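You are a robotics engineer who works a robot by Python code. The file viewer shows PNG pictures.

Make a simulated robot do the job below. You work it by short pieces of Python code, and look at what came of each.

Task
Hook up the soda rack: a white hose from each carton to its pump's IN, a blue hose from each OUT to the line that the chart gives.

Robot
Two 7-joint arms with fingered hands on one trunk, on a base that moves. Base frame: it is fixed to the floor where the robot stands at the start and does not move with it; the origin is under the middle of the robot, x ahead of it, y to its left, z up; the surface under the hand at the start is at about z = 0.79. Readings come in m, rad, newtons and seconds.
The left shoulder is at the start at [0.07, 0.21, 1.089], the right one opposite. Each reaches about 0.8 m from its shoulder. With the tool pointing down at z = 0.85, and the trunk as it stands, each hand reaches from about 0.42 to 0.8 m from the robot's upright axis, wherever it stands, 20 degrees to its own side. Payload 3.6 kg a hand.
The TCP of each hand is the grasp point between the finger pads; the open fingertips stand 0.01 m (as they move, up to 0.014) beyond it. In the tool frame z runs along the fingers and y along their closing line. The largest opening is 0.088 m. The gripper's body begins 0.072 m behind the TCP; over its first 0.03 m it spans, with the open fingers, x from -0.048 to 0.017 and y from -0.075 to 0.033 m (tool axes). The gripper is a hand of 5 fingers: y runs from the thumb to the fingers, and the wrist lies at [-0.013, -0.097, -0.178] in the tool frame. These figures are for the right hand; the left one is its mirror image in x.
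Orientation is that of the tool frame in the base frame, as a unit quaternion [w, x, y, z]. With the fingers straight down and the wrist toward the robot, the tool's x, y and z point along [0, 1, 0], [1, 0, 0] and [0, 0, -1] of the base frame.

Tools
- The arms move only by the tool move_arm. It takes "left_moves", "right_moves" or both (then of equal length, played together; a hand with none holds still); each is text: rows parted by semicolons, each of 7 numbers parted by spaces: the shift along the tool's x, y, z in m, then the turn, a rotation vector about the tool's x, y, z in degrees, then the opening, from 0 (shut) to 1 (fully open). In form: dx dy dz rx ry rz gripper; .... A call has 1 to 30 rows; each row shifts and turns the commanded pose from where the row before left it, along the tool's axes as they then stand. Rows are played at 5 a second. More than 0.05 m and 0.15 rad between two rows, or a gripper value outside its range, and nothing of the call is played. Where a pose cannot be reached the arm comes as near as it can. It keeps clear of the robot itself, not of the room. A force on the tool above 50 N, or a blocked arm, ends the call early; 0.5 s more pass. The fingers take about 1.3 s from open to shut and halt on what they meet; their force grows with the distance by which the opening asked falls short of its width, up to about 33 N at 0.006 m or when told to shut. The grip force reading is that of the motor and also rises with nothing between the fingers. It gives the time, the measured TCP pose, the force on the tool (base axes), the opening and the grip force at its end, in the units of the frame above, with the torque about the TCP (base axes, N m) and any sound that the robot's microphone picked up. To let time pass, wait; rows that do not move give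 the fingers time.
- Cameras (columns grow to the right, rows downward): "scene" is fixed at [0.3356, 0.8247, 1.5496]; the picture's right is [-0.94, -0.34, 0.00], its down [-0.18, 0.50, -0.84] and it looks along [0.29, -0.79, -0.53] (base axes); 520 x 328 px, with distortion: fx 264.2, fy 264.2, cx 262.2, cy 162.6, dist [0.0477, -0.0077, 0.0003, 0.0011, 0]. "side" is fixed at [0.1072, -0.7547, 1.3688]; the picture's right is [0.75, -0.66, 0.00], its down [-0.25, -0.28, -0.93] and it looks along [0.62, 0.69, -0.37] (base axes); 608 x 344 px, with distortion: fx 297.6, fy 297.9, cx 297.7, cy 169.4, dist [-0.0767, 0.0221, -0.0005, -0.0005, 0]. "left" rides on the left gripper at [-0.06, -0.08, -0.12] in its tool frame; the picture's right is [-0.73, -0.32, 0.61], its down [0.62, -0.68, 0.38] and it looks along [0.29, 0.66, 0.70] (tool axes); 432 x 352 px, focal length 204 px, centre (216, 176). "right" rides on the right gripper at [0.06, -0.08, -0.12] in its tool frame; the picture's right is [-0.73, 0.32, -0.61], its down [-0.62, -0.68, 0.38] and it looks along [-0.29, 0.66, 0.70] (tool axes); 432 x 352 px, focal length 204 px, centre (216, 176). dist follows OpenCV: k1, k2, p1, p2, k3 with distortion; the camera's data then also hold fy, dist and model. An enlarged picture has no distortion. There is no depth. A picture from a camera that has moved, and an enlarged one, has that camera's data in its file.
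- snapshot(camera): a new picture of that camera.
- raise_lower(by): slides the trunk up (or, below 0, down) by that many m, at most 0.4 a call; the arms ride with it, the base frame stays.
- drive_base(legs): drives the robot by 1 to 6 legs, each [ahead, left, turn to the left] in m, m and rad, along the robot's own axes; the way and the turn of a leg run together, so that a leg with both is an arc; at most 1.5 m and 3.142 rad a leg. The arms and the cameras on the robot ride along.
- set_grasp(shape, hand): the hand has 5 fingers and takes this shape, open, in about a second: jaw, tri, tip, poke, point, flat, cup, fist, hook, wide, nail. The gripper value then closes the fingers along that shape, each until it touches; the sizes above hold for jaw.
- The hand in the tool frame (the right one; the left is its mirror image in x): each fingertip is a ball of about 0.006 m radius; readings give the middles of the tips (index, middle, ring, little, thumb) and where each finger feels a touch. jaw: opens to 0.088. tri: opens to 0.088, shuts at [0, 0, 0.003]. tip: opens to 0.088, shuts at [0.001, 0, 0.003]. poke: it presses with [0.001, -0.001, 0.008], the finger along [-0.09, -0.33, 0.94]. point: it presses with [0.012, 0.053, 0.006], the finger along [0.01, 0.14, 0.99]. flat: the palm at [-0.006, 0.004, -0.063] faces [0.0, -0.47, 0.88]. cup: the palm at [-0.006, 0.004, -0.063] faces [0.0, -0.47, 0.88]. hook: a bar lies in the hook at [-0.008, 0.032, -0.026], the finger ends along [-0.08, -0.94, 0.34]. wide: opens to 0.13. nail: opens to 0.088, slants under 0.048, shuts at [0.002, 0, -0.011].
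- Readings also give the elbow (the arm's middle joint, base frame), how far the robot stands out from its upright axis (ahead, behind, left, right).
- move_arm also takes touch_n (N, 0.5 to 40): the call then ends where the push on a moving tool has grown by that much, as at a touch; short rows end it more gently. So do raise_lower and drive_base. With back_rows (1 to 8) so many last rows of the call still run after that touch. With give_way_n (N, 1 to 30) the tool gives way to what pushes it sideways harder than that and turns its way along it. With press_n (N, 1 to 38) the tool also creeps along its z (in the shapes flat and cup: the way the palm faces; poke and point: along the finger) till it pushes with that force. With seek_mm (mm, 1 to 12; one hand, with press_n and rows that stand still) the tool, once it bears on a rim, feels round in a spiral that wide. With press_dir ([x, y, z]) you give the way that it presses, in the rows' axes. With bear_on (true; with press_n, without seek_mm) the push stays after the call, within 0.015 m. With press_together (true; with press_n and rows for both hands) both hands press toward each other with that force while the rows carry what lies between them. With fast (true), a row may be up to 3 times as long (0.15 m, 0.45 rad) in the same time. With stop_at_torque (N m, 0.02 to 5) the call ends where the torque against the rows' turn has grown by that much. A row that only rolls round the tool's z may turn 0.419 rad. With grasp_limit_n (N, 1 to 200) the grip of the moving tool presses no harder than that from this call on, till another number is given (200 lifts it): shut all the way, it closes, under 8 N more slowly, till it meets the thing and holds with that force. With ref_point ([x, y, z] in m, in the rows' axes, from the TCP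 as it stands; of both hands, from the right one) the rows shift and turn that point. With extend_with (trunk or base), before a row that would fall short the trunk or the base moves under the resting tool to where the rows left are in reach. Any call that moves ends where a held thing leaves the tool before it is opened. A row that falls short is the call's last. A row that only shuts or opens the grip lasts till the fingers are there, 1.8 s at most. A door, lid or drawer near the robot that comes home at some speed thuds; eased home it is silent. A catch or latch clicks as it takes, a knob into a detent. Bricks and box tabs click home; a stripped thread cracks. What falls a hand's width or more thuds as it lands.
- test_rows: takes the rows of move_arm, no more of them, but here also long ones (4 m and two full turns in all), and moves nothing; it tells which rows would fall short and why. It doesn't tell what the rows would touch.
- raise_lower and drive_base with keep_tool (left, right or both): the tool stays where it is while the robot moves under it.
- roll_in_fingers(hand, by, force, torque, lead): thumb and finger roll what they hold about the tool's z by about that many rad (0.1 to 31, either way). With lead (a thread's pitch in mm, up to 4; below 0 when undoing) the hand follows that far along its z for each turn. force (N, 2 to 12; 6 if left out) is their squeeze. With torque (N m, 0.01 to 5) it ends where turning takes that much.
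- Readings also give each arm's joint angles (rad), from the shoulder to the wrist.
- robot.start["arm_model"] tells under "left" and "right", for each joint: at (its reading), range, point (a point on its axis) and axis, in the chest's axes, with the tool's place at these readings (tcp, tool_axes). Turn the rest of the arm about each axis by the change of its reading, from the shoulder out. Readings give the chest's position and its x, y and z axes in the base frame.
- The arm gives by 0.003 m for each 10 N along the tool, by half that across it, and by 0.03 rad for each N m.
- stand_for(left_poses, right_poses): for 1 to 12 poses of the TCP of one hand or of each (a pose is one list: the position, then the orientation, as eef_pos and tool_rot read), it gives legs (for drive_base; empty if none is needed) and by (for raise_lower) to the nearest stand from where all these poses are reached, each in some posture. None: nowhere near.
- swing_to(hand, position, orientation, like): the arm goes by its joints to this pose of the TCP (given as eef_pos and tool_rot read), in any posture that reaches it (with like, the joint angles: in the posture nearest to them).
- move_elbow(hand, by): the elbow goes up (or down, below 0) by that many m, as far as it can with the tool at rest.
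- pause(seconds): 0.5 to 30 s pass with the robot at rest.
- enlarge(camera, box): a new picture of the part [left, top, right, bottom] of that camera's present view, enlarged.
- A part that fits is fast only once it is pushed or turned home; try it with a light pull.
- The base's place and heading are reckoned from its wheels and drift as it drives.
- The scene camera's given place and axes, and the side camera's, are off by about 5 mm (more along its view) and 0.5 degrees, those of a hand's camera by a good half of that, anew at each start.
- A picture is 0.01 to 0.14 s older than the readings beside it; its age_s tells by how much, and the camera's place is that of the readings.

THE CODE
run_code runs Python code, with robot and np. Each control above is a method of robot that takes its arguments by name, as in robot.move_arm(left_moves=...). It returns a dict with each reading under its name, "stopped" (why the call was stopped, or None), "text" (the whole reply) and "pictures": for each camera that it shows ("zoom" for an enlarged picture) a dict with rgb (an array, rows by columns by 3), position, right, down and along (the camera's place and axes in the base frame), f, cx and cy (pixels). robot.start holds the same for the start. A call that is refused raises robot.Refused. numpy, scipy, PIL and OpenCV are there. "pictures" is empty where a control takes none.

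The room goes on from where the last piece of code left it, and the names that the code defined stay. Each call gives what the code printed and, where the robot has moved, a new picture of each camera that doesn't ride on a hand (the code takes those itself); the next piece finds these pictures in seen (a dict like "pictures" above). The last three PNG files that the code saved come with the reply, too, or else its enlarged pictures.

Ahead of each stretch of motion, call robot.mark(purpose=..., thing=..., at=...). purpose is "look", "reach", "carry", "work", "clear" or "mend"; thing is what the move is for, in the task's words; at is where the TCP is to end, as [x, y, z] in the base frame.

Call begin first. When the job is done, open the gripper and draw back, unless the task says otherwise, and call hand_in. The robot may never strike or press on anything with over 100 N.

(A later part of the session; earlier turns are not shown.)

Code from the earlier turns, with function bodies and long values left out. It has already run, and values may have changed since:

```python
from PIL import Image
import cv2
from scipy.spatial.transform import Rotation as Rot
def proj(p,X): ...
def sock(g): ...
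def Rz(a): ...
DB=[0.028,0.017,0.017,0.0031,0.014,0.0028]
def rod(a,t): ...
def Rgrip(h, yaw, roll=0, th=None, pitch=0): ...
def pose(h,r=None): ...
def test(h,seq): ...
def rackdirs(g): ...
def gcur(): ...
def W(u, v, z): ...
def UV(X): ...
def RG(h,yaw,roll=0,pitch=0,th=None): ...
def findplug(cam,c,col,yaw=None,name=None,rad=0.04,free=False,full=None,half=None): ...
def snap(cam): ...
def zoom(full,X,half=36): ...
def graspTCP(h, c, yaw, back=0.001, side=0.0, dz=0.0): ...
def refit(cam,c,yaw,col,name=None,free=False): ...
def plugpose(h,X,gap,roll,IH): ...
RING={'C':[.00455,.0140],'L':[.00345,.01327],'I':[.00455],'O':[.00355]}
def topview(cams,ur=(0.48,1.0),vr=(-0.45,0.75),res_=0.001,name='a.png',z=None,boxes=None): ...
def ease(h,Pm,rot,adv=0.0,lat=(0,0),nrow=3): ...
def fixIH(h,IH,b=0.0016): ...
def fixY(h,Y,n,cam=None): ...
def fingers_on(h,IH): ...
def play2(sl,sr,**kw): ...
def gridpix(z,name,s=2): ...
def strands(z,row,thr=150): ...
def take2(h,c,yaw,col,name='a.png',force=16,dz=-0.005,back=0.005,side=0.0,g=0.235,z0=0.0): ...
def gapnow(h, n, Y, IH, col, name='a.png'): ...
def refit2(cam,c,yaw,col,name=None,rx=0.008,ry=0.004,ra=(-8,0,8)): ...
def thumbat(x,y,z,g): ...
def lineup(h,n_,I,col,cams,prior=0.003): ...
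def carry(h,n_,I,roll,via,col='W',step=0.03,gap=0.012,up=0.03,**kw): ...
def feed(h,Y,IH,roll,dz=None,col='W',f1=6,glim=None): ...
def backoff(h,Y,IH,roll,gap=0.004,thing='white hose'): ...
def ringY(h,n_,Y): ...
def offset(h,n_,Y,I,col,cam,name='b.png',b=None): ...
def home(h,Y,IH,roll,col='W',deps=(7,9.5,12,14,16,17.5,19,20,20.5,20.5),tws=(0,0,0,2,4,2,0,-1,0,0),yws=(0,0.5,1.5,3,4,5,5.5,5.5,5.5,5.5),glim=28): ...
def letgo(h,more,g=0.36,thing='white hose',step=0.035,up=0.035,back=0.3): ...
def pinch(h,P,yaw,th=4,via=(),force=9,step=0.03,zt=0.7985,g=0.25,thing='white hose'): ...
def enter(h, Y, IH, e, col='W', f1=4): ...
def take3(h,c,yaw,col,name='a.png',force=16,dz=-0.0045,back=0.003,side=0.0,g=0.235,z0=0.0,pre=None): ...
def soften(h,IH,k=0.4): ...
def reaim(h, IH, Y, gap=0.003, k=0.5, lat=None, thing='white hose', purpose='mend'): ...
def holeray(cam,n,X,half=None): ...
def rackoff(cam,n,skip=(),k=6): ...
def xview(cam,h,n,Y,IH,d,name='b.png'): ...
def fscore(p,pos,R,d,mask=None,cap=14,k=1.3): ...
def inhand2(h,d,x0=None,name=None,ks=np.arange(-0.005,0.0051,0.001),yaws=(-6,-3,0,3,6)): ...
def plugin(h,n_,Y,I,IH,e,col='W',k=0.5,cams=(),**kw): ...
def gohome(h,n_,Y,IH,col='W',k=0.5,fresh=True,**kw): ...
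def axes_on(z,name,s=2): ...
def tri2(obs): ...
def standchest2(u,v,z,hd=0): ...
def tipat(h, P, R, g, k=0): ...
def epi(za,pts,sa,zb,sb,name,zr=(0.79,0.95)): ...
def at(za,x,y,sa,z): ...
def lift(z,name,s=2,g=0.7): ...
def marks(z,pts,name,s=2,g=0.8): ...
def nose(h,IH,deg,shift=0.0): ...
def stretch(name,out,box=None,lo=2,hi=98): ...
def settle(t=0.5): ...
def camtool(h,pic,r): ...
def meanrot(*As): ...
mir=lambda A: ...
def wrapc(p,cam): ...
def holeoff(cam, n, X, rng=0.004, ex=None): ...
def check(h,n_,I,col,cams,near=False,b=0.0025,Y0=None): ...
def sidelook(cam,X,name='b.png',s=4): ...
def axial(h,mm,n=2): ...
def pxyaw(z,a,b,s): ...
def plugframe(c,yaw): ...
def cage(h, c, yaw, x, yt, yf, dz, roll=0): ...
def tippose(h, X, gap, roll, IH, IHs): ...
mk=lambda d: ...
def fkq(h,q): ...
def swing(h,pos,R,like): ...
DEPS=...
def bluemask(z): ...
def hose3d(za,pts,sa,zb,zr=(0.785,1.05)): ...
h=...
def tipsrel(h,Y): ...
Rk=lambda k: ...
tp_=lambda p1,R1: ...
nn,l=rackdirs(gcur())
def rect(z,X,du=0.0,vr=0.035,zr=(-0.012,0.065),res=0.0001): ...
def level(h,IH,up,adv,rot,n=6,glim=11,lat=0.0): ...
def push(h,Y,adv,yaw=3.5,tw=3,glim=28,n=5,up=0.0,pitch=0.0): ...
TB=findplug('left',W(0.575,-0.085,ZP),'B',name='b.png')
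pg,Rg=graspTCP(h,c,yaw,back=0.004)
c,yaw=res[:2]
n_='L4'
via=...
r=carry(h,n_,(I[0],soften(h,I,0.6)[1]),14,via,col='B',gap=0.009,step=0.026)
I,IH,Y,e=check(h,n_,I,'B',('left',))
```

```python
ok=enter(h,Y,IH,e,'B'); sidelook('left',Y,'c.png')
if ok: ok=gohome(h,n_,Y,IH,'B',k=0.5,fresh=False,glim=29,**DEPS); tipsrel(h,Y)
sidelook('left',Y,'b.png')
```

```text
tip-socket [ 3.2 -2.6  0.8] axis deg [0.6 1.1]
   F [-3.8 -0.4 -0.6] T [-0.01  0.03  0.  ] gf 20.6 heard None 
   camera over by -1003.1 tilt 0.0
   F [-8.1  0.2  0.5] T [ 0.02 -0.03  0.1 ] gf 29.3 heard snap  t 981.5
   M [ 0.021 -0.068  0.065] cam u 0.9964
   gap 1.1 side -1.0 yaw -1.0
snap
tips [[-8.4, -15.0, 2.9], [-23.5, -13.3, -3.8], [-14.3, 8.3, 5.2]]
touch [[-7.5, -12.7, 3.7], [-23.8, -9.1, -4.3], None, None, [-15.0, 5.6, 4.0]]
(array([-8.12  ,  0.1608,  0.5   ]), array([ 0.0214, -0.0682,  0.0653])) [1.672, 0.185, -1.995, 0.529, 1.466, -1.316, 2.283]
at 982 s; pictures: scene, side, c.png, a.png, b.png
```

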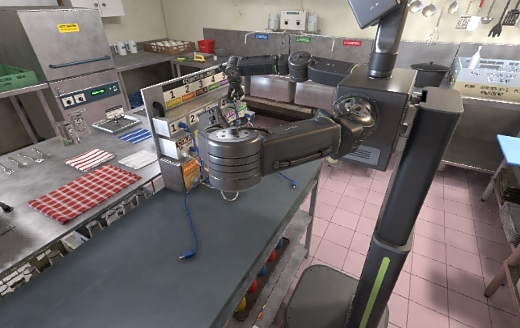

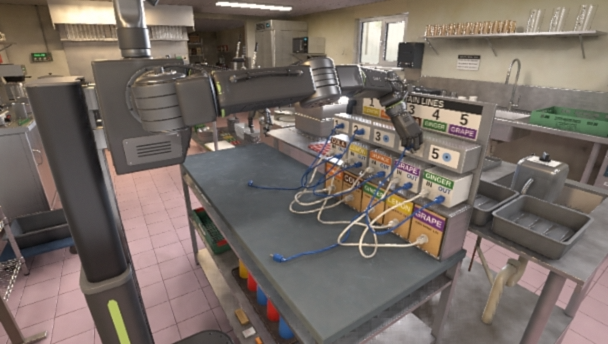

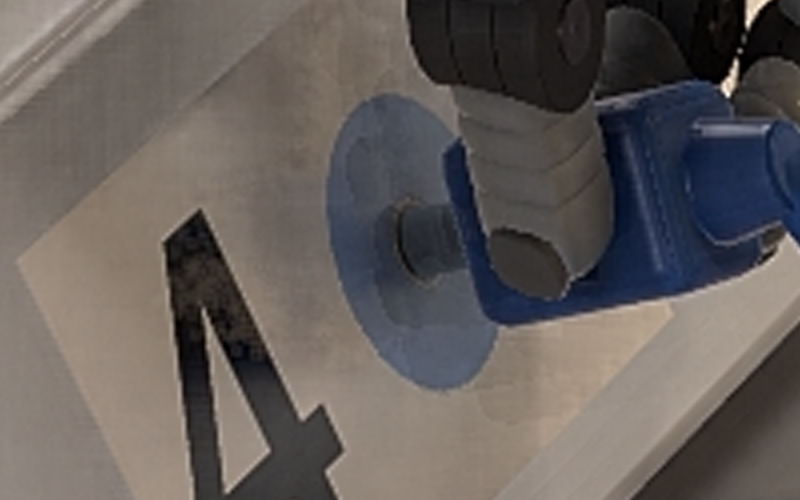

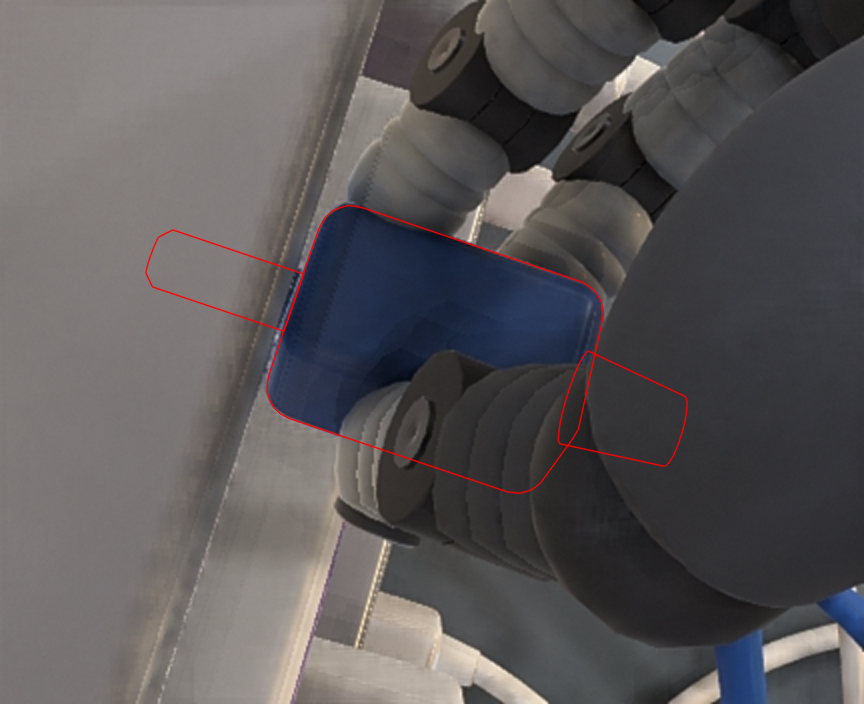

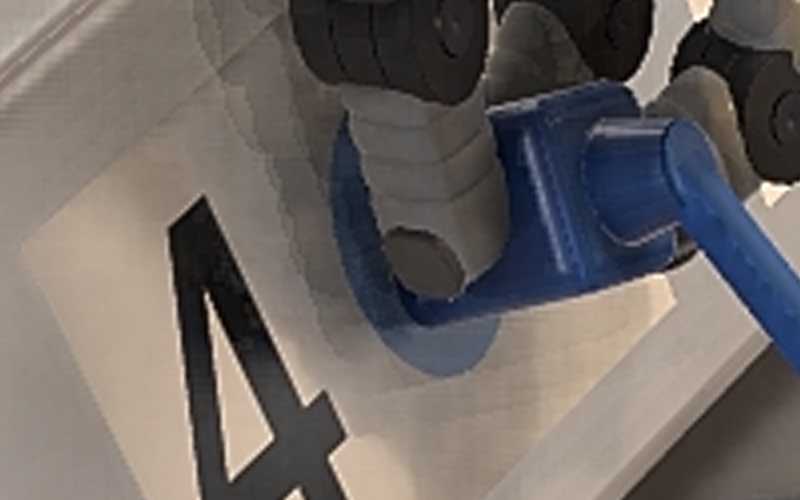

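```python
r=ease(h,Y+nn*0.005,np.array([0,-1.0,0.8]),adv=2.4,nrow=2); tipsrel(h,Y); gapnow(h,n_,Y,soften(h,IH,0.5),'B'); sidelook('left',Y,'b.png')
TB=findplug('left',TB[0],'B',yaw=TB[1],name='c.png',rad=0.03)
```

```text
F [-14.    1.4  -0.7] M [ 0.012 -0.084  0.007] heard None [[5, 8, 3], [-10, 10, 2], None, None, [-6, -8, 2]]
tips [[-5.9, -14.5, 3.2], [-20.0, -13.8, -3.5], [-12.8, 8.5, 5.2]]
touch [[-5.5, -11.6, 3.6], [-19.7, -10.4, -2.4], None, None, [-13.9, 5.0, 4.6]]
(array([-14.0215,   1.3528,  -0.68  ]), array([ 0.0124, -0.0842,  0.0073])) [1.67, 0.194, -1.995, 0.541, 1.457, -1.297, 2.285]
   gap -0.9 side -1.1 yaw 1.2
plug B left [ 0.5664 -0.0946  0.7987] yaw 116.7 moved [ 0.1 -2.3  0. ] score 58
at 982 s; pictures: scene, side, a.png, b.png, c.png
```

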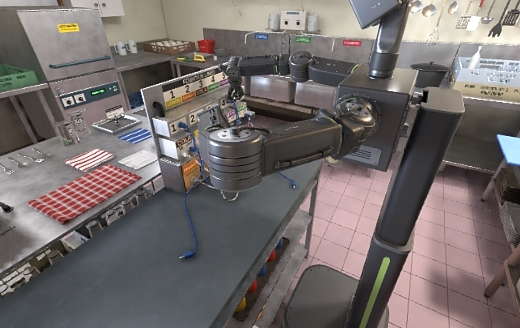

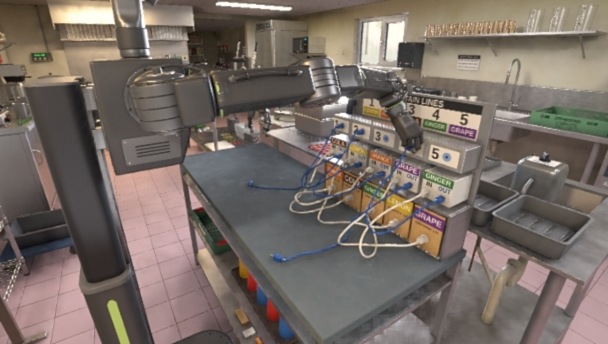

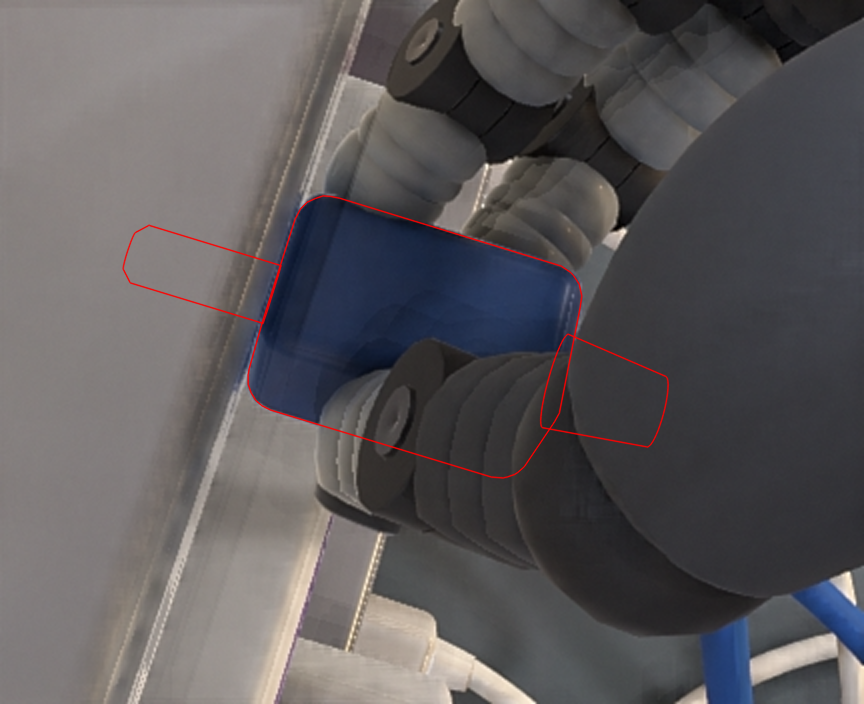

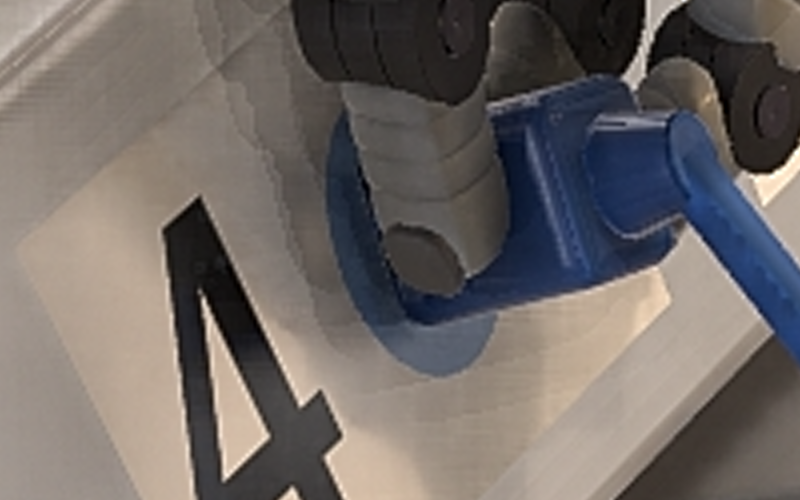

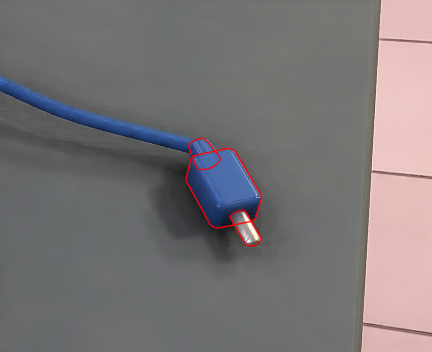

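```python
c,yaw=TB; pg,Rg=graspTCP(h,c,yaw,back=0.004)
r=letgo(h,[(W(0.87,-0.185,1.15),RG(h,14,8,th=np.radians(26)),0.35),(W(0.73,-0.15,1.07),RG(h,62,2),0.35),(W(0.595,-0.105,0.92),RG(h,110,0),0.33),(pg+[0,0,0.025],Rg,0.33)],thing='blue hose')
sidelook('left',sock(gcur())['L4'],'c.png'); res=refit(h,c,yaw,'B','a.png'); c,yaw=res[:2]; marks(zoom(snap('left'),c+[0,0,0.03],50),[],'b.png',2)
```

```text
margins [11, 11, 19, 19, 21, 19, 22, 23, 24, 27, 31, 29, 23, 18, 16, 15, 17, 20, 25, 32, 41, 49, 53] max step 0.31 end [ 0.98  1.08 -2.03  1.97 -0.24 -0.22  1.88]
r t989.0 at [ 0.5677 -0.0979  0.8243] F [-0.8  0.2  0.8] w 0.0299 gf 0.1 q [ 0.92  1.09 -1.97  1.99 -0.2  -0.22  1.82] chest z 1.284 
   off aim [-0.5  1.5 -4.2] [ 0.15 -0.07 -0.14]
refit [ 0.5664 -0.0945  0.7987] yaw 117.2 moved [0.  0.1 0. ] score 48
at 989 s; pictures: scene, side, c.png, a.png, b.png
```

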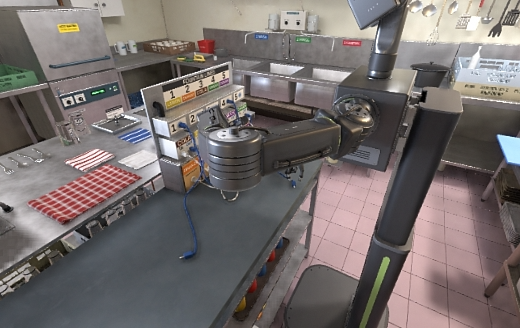

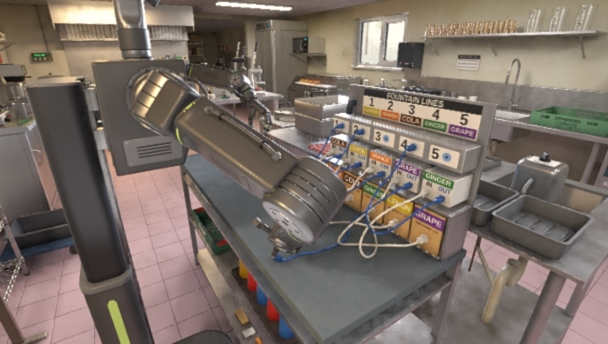

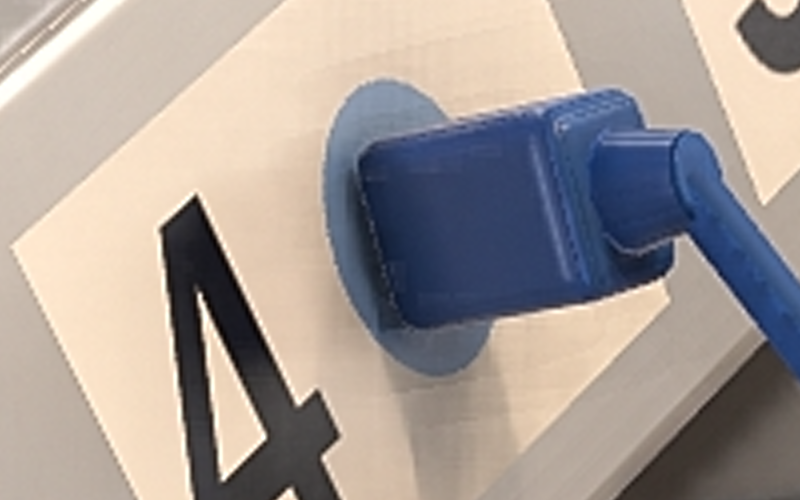

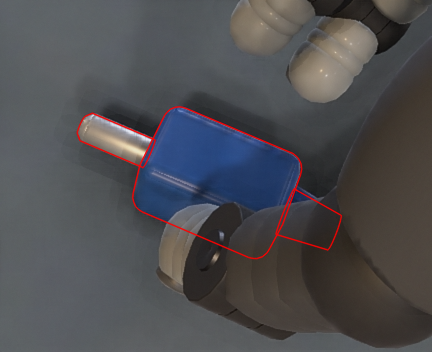

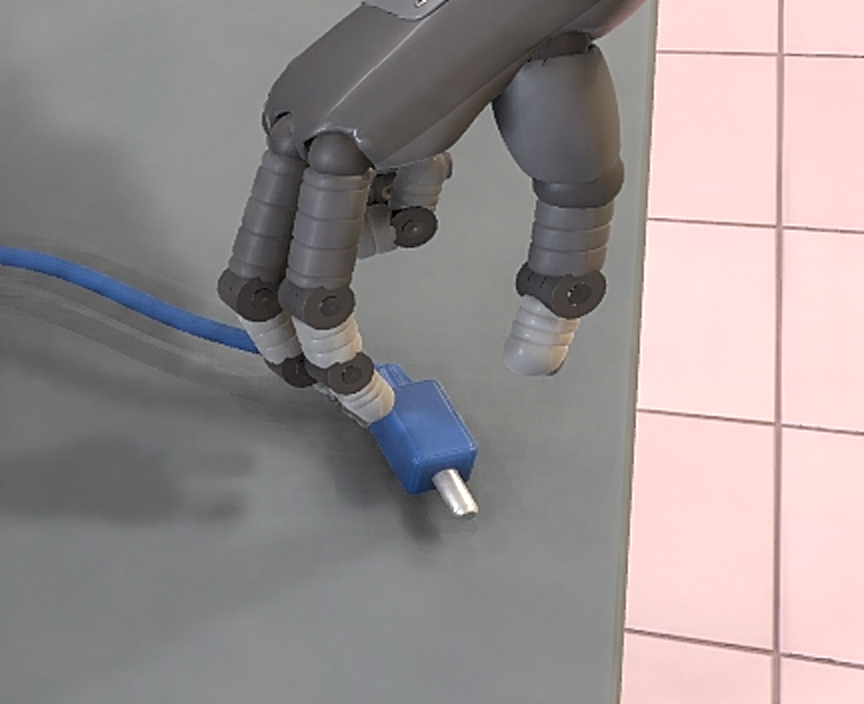

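```python
robot.mark(purpose='reach',thing='blue hose',at=pg.round(3).tolist()); I=take3(h,c,yaw,'B',back=0.004,force=20,dz=-0.0048); topview(['left'],ur=(0.48,1.0),vr=(-0.42,0.3),name='b.png',res_=0.0008)
```

```text
r t992.2 at [ 0.5712 -0.0994  0.8014] F [3.  0.1 7.9] w 0.0136 gf 19.8 q [ 0.81  1.05 -1.88  1.89 -0.26 -0.18  1.83] chest z 1.286 
    {'right_touch': [[8, 6, 2], [-8, 8, 4], None, None, [0, -10, 1]]}
   off aim [ 2.7 -0.6  2.7] [ 0.32 -0.29  0.09]
in hand: c [ 5.2  3.8 -2.9] rot [1.8 0.6 2.9] scores [96, 62, 54, 69, 72]
   depth bias vs table -0.3
   tips in plug frame (index,middle,thumb) [[2.6, -14.1, 5.1], [-10.9, -14.2, -2.2], [-4.1, 11.3, 0.3]]
at 992 s; pictures: scene, side, a.png, b.png
```

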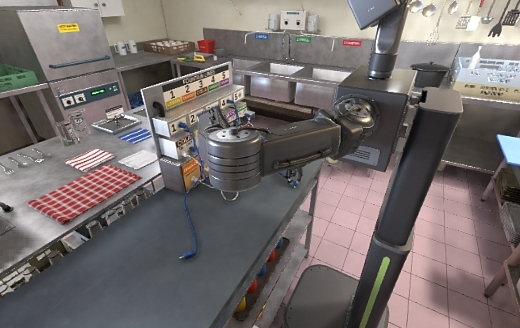

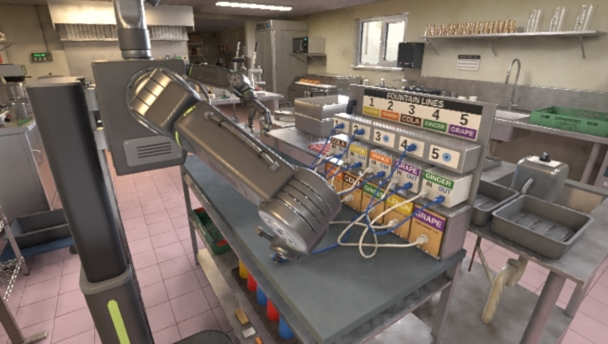

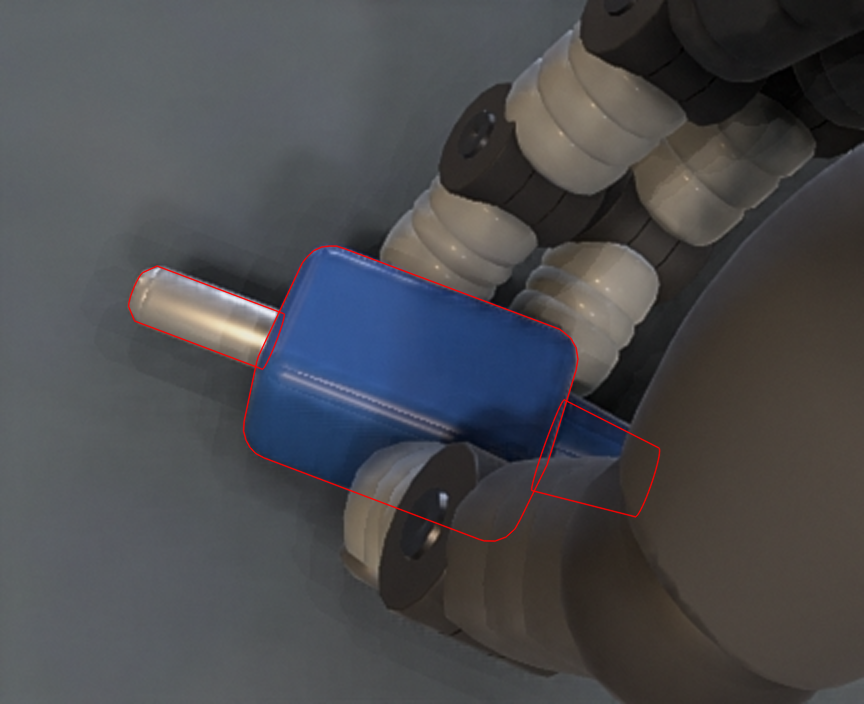

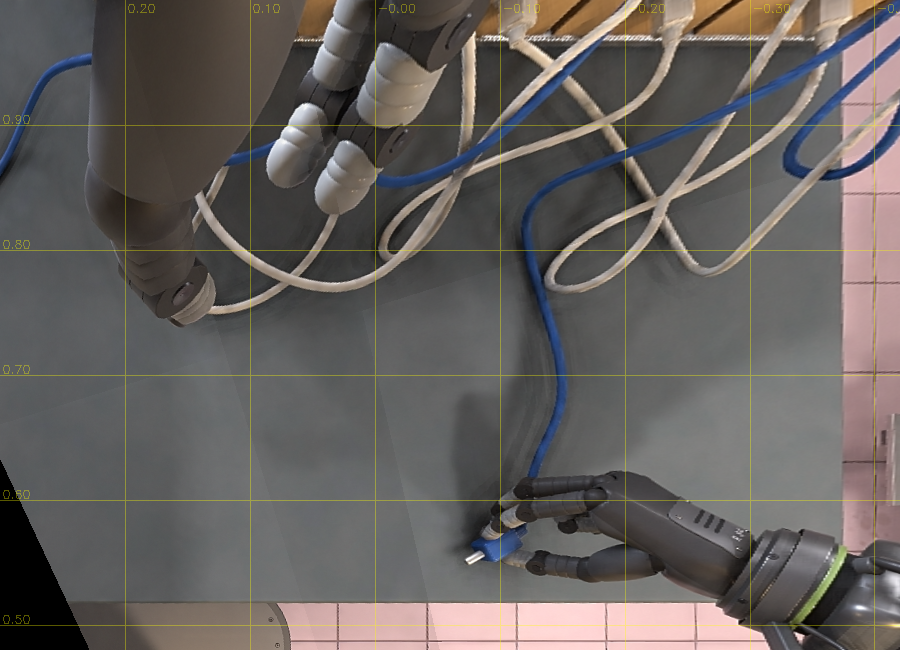

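```python
n_='L5'
via=[(W(0.59,-0.11,0.89),RG(h,112,0),0),(W(0.66,-0.19,1.01),RG(h,82,4),0),(W(0.77,-0.28,1.09),RG(h,40,8),0),(W(0.87,-0.303,1.11),RG(h,6,10),0)]
r=carry(h,n_,(I[0],soften(h,I,0.6)[1]),10,via,col='B',gap=0.009,step=0.027)
if r: I,IH,Y,e=check(h,n_,I,'B',('left',))
```

```text
margins [62, 58, 50, 43, 37, 31, 27, 23, 21, 19, 19, 21, 23, 26, 30, 36, 36, 33, 30, 27, 24, 22, 22, 23, 24, 25] max step 0.22 end [ 1.84  0.5  -2.25  0.99  1.39 -1.15  2.36]
r t998.7 at [ 0.9541 -0.3041  1.1038] F [ 0.2  0.1 -0.8] w 0.0125 gf 14.1 q [ 1.73  0.57 -1.99  1.02  1.18 -1.27  2.35] chest z 1.289 
    {'right_touch': [[6, 7, 3], [-8, 6, 2], None, None, [0, -10, 2]]}
   off aim [0.6 1.6 0.2] [-0.27 -0.08  0.06]
in hand: c [ 5.2  3.9 -3.3] rot [-2.2 -1.8  0.2] scores [85, 85, 71, 68, 70]
   own hole [ 0.7 -2.3  1.2] 0.226
   rack left ['L5', 'L3'] [ 0.1 -4.2  0.9] res 0.6
xview left shift -0.9 nose down 1.4 tip sd 0.3 score 54 median 27
   tips in plug frame (index,middle,thumb) [[1.8, -15.4, 2.2], [-10.9, -14.2, -2.6], [-4.7, 10.6, 1.0]]
tip-socket [-9.5  3.9  1.2] axis deg [-2.3  0.7]
at 999 s; pictures: scene, side, a.png, b.png, c.png
```

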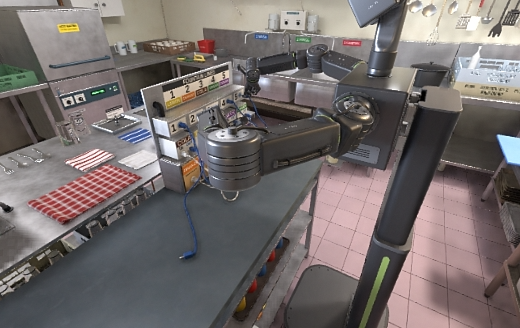

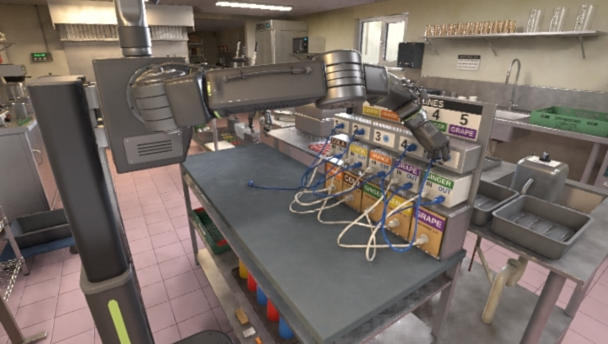

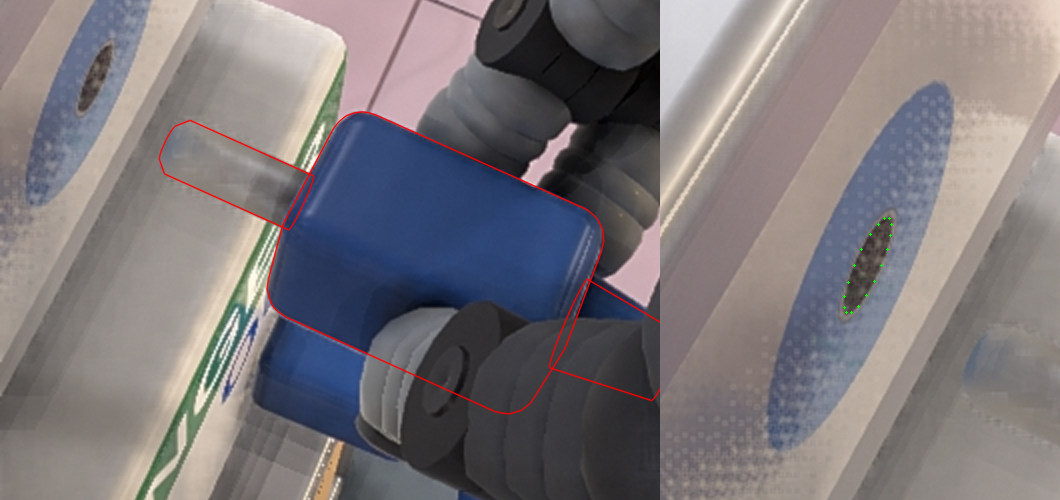

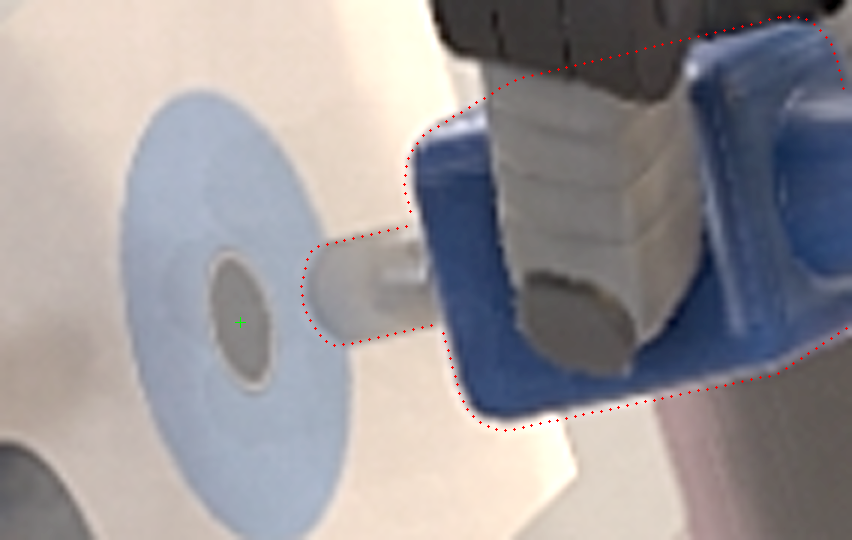

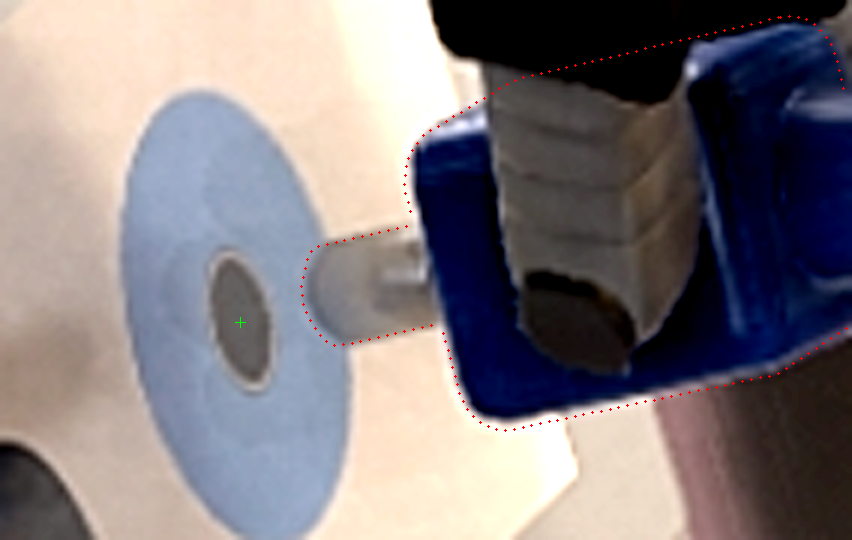

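```python
ok=enter(h,Y,IH,e,'B'); sidelook('left',Y,'c.png')
if ok: ok=gohome(h,n_,Y,IH,'B',k=0.5,fresh=False,glim=28,deps=(5,7,9.5,12,14,16,17.5,19,20.5,21.5,21.5),tws=DEPS['tws'],yws=(0,0,0.5,1.2,2.2,3,3.8,4.2,4.2,4.2,4.2)); tipsrel(h,Y)
sidelook('left',Y,'b.png')
```

```text
tip-socket [ 4.3 -0.9  0.8] axis deg [-2.4  0.6]
   F [-1.2  0.  -0.9] T [-0.02 -0.   -0.03] gf 14.4 heard None 
   camera over by -1010.3 tilt 0.0
   F [-17.1  -1.1   1.2] T [ 0.02  0.06 -0.15] gf 28.3 heard None  t 1002.9
   M [ 0.016  0.014 -0.259] cam u 0.9857
   gap 4.2 side -2.2 yaw 2.6
NO SNAP
tips [[-11.5, -16.8, 3.5], [-21.6, -16.7, 0.1], [-22.5, 6.2, 1.8]]
touch [[-11.4, -13.6, 3.4], [-21.8, -13.7, -0.6], None, None, [-23.2, 2.7, 1.5]]
(array([-17.1284,  -1.1312,   1.2   ]), array([ 0.0162,  0.0137, -0.2585])) [1.641, 0.387, -1.929, 0.611, 1.241, -1.25, 2.161]
at 1003 s; pictures: scene, side, c.png, a.png, b.png
```

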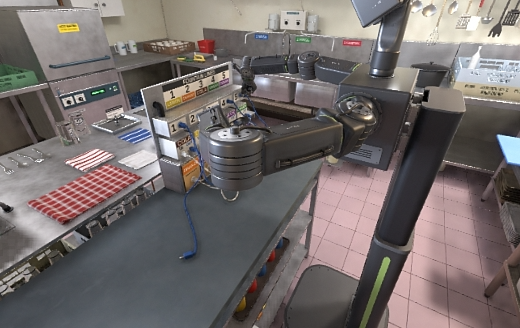

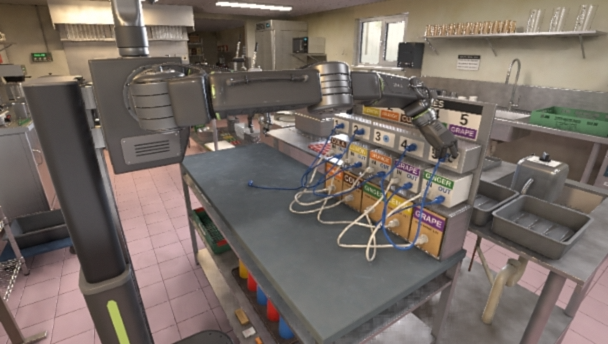

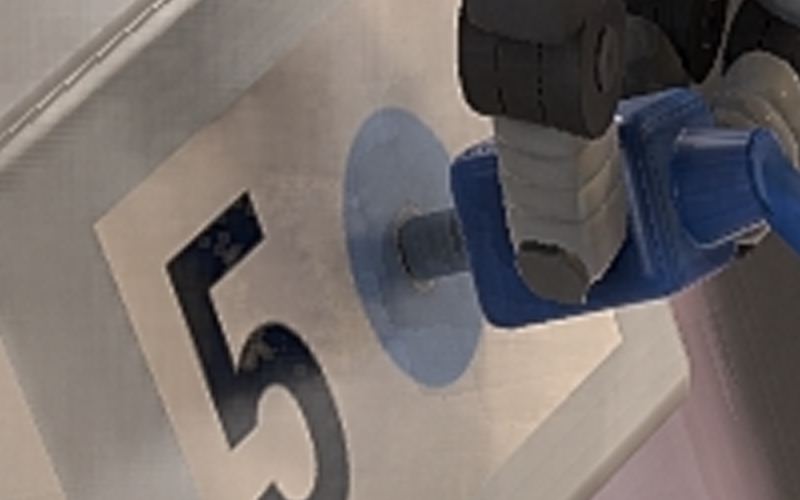

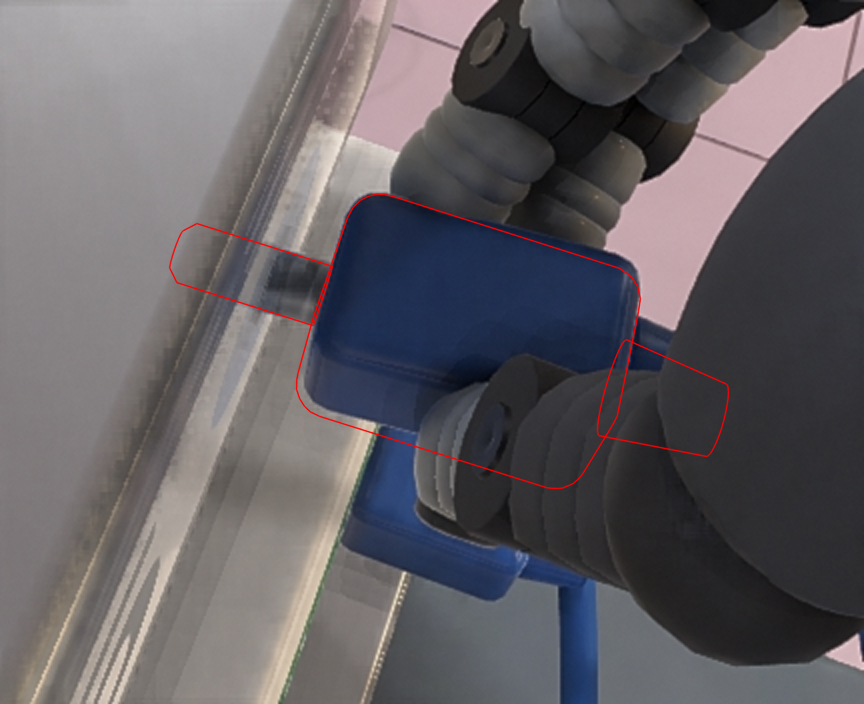

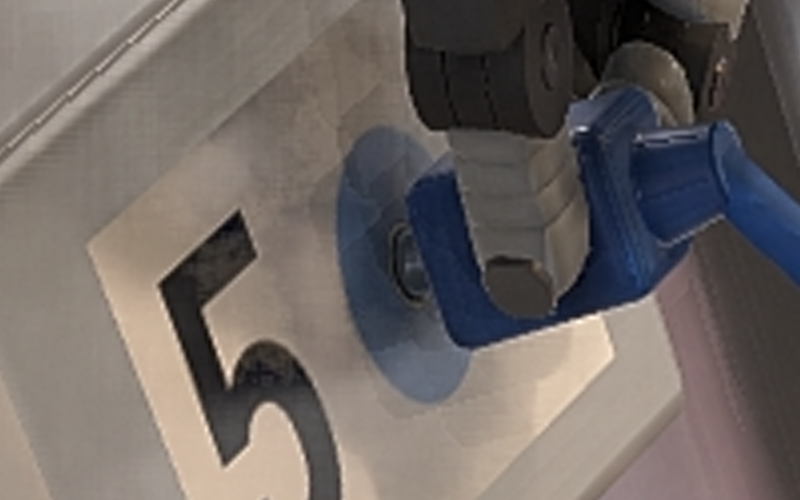

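```python
Pm=Y+nn*0.005; r=ease(h,Pm,np.array([0,0,-4.5]),adv=1.0,lat=(0.2,0.2),nrow=4); tipsrel(h,Y); gapnow(h,n_,Y,IH,'B'); sidelook('left',Y,'b.png')
```

```text
F [-16.6  -4.3   1.6] M [-0.021  0.011 -0.164] heard None [[5, 6, 2], [-5, 8, 1], None, None, [-8, -9, 1]]
tips [[-11.1, -16.5, 3.2], [-21.1, -17.5, -1.4], [-22.3, 7.0, 1.2]]
touch [[-12.4, -13.8, 3.2], [-21.8, -14.1, -0.2], None, None, [-21.5, 3.6, 1.4]]
(array([-16.5731,  -4.2631,   1.59  ]), array([-0.0206,  0.0107, -0.1644])) [1.618, 0.312, -1.92, 0.482, 1.244, -1.29, 2.178]
   gap 4.0 side -2.3 yaw 4.8
at 1004 s; pictures: scene, side, a.png, b.png
```

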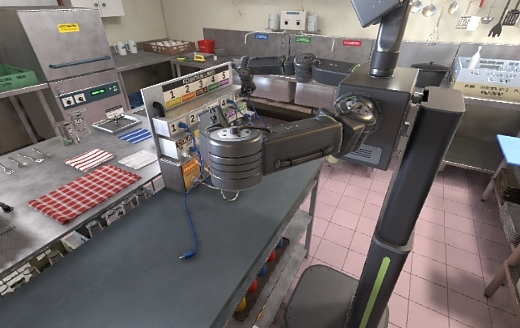

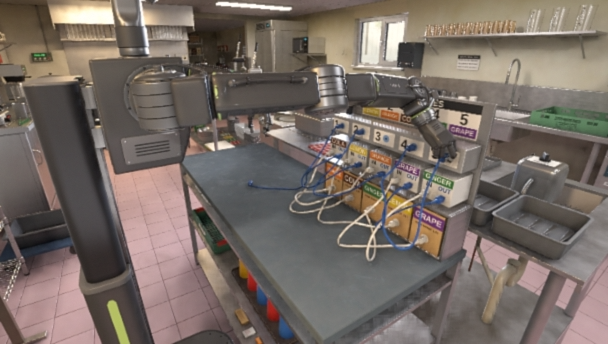

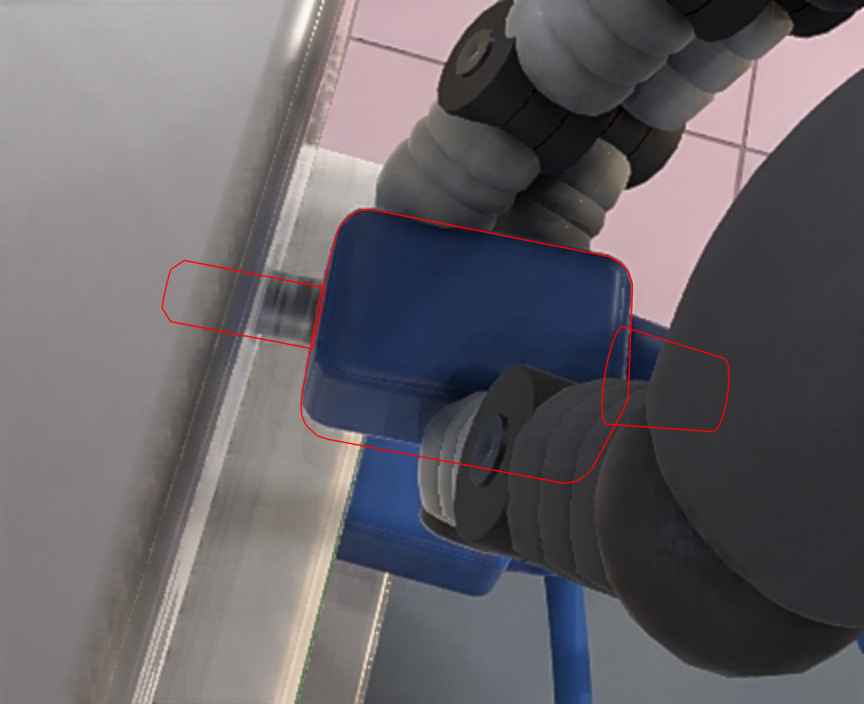

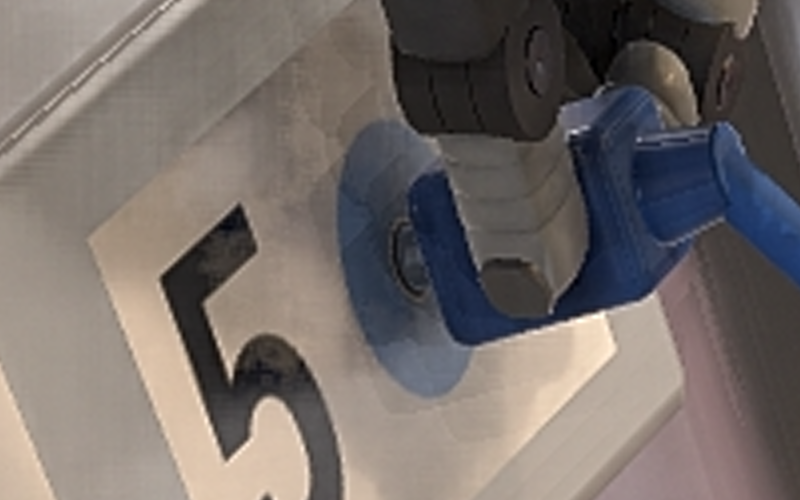

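```python
import inspect
print(h,n_,Y,Pm)
print(tipsrel(h,Y))
sidelook('left',Y,'b.png')
```

```text
right L5 [ 0.9305 -0.4553  1.1011] [ 0.9354 -0.456   1.1011]
tips [[-11.1, -16.5, 3.2], [-21.1, -17.5, -1.4], [-22.3, 7.0, 1.2]]
touch [[-12.4, -13.8, 3.2], [-21.8, -14.1, -0.2], None, None, [-21.5, 3.6, 1.4]]
(array([-16.5731,  -4.2631,   1.59  ]), array([-0.0206,  0.0107, -0.1644])) [1.618, 0.312, -1.92, 0.482, 1.244, -1.29, 2.178]
None
at 1004 s; pictures: b.png
```

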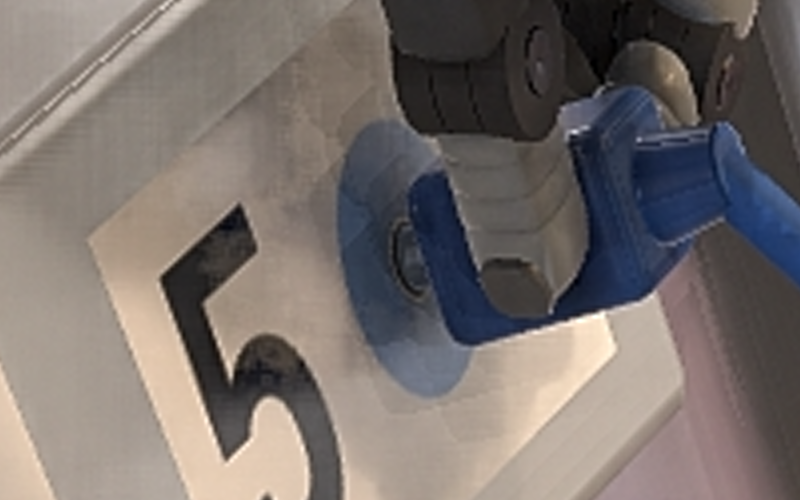

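```python
p,R=pose(h); Rp=Rz(-gcur()[2])@R@IH[1]; print('roll by IH',np.degrees(np.arctan2(Rp[2,1],Rp[2,2])))
sidelook('right',Y,'a.png',s=2)
print(DEPS)
```

```text
roll by IH 5.618626804345262
{'deps': (5, 7, 9.5, 12, 14, 16, 17.5, 19, 20, 20.5, 20.5), 'tws': (0, 0, 0, 0, 2, 4, 2, 0, -1, 0, 0), 'yws': (0, 0, 0.5, 1.5, 3, 4, 5, 5.5, 5.5, 5.5, 5.5)}
at 1004 s; pictures: a.png
```

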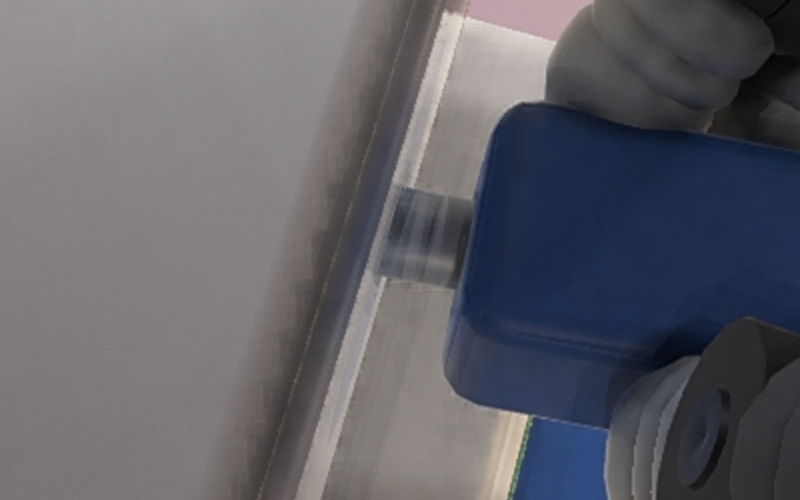

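```python
p,R=pose(h); R0=Rgrip(h,0).T; A=Rz(-gcur()[2])
Rp=A@R@R0; print('hand roll',np.degrees(np.arctan2(Rp[2,1],Rp[2,2])),'pin dir',Rp[:,0].round(3))
for roll in (10,15,20):
  for cx in (0.004,0.005,0.0065):
    IHx=(R0@np.array([cx,0,-0.003]),R0); p1,R1=plugpose(h,Y,-0.009,roll,IHx)
    print(roll,cx,(A@(p1-p)*1000).round(1),np.degrees(A@Rot.from_matrix(R1@R.T).as_rotvec()).round(1), test(h,[(p,R,0),(p1,R1,0.31)])[:30])
print(DB)
```

```text
hand roll 7.841105764387301 pin dir [ 0.988 -0.155 -0.017]
10 0.004 [-6.3  6.5 -1.3] [ 2.1 -1.2  8.9] every row is in reach
right fi
10 0.005 [-7.3  6.5 -1.3] [ 2.1 -1.2  8.9] every row is in reach
right fi
10 0.0065 [-8.8  6.5 -1.3] [ 2.1 -1.2  8.9] every row is in reach
right fi
15 0.004 [-6.3  6.3 -1.3] [ 7.1 -1.6  8.8] every row is in reach
right fi
15 0.005 [-7.3  6.3 -1.3] [ 7.1 -1.6  8.8] every row is in reach
right fi
15 0.0065 [-8.8  6.3 -1.3] [ 7.1 -1.6  8.8] every row is in reach
right fi
20 0.004 [-6.3  6.  -1.4] [12.1 -1.9  8.8] every row is in reach
right fi
20 0.005 [-7.3  6.  -1.4] [12.1 -1.9  8.8] every row is in reach
right fi
20 0.0065 [-8.8  6.  -1.4] [12.1 -1.9  8.8] every row is in reach
right fi
[0.028, 0.017, 0.017, 0.0031, 0.014, 0.0028]
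at 1004 s; pictures: scene, side
```

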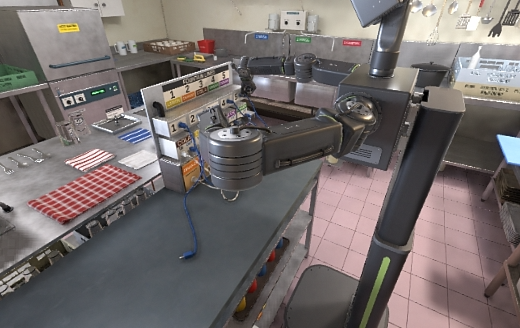

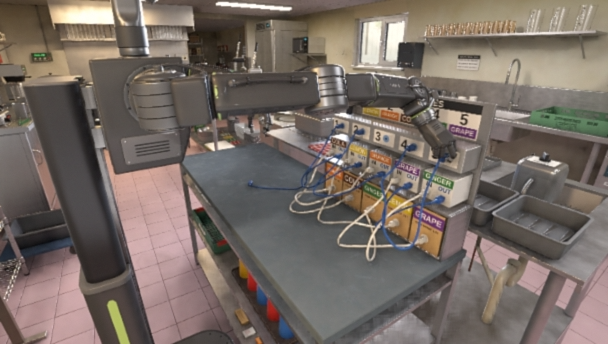

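```python
nn,l=rackdirs(gcur())
def ov(cam,X,name,s=3,half=None):
    full=snap(cam); z=zoom(full,X,half or int(full['rgb'].shape[1]/13)); im=cv2.resize(z['rgb'].astype(np.uint8),None,fx=s,fy=s,interpolation=cv2.INTER_CUBIC)
    a=np.linspace(0,2*np.pi,24,endpoint=False)
    for rad in (RING['L'][0],0.0035):
        uv=proj(z,X+rad*(np.cos(a)[:,None]*l+np.sin(a)[:,None]*np.array([0,0,1.])))
        for q in np.round(uv*s+1).astype(int): cv2.circle(im,tuple(map(int,q)),2,(0,255,0),-1)
    # plug box on the axis
    Rp=Rz(gcur()[2])@rod([1,0,0],np.radians(18)); c=X-nn*(0.005+0.014)
    P=np.array([[i*0.014,j*0.0085,k*0.0085] for i in(-1,1) for j in(-1,1) for k in(-1,1)])@Rp.T+c
    uv=np.round(proj(z,P)*s+1).astype(int)
    for i in range(8):
        for j in (1,2,4):
            if i<i^j: cv2.line(im,tuple(map(int,uv[i])),tuple(map(int,uv[i^j])),(255,0,0),1)
    x,y=(proj(z,X-nn*0.012)*s).astype(int); Image.fromarray(im[max(0,y-350):y+350,max(0,x-500):x+500]).save(name)
ov('left',Y,'b.png',s=4); ov('right',Y,'a.png',s=2,half=60)
print(UV(snap('left')['position']),UV(Y))
```

```text
[0.5974 0.2649 1.247 ] [ 0.9968 -0.3046  1.1011]
at 1004 s; pictures: b.png, a.png
```

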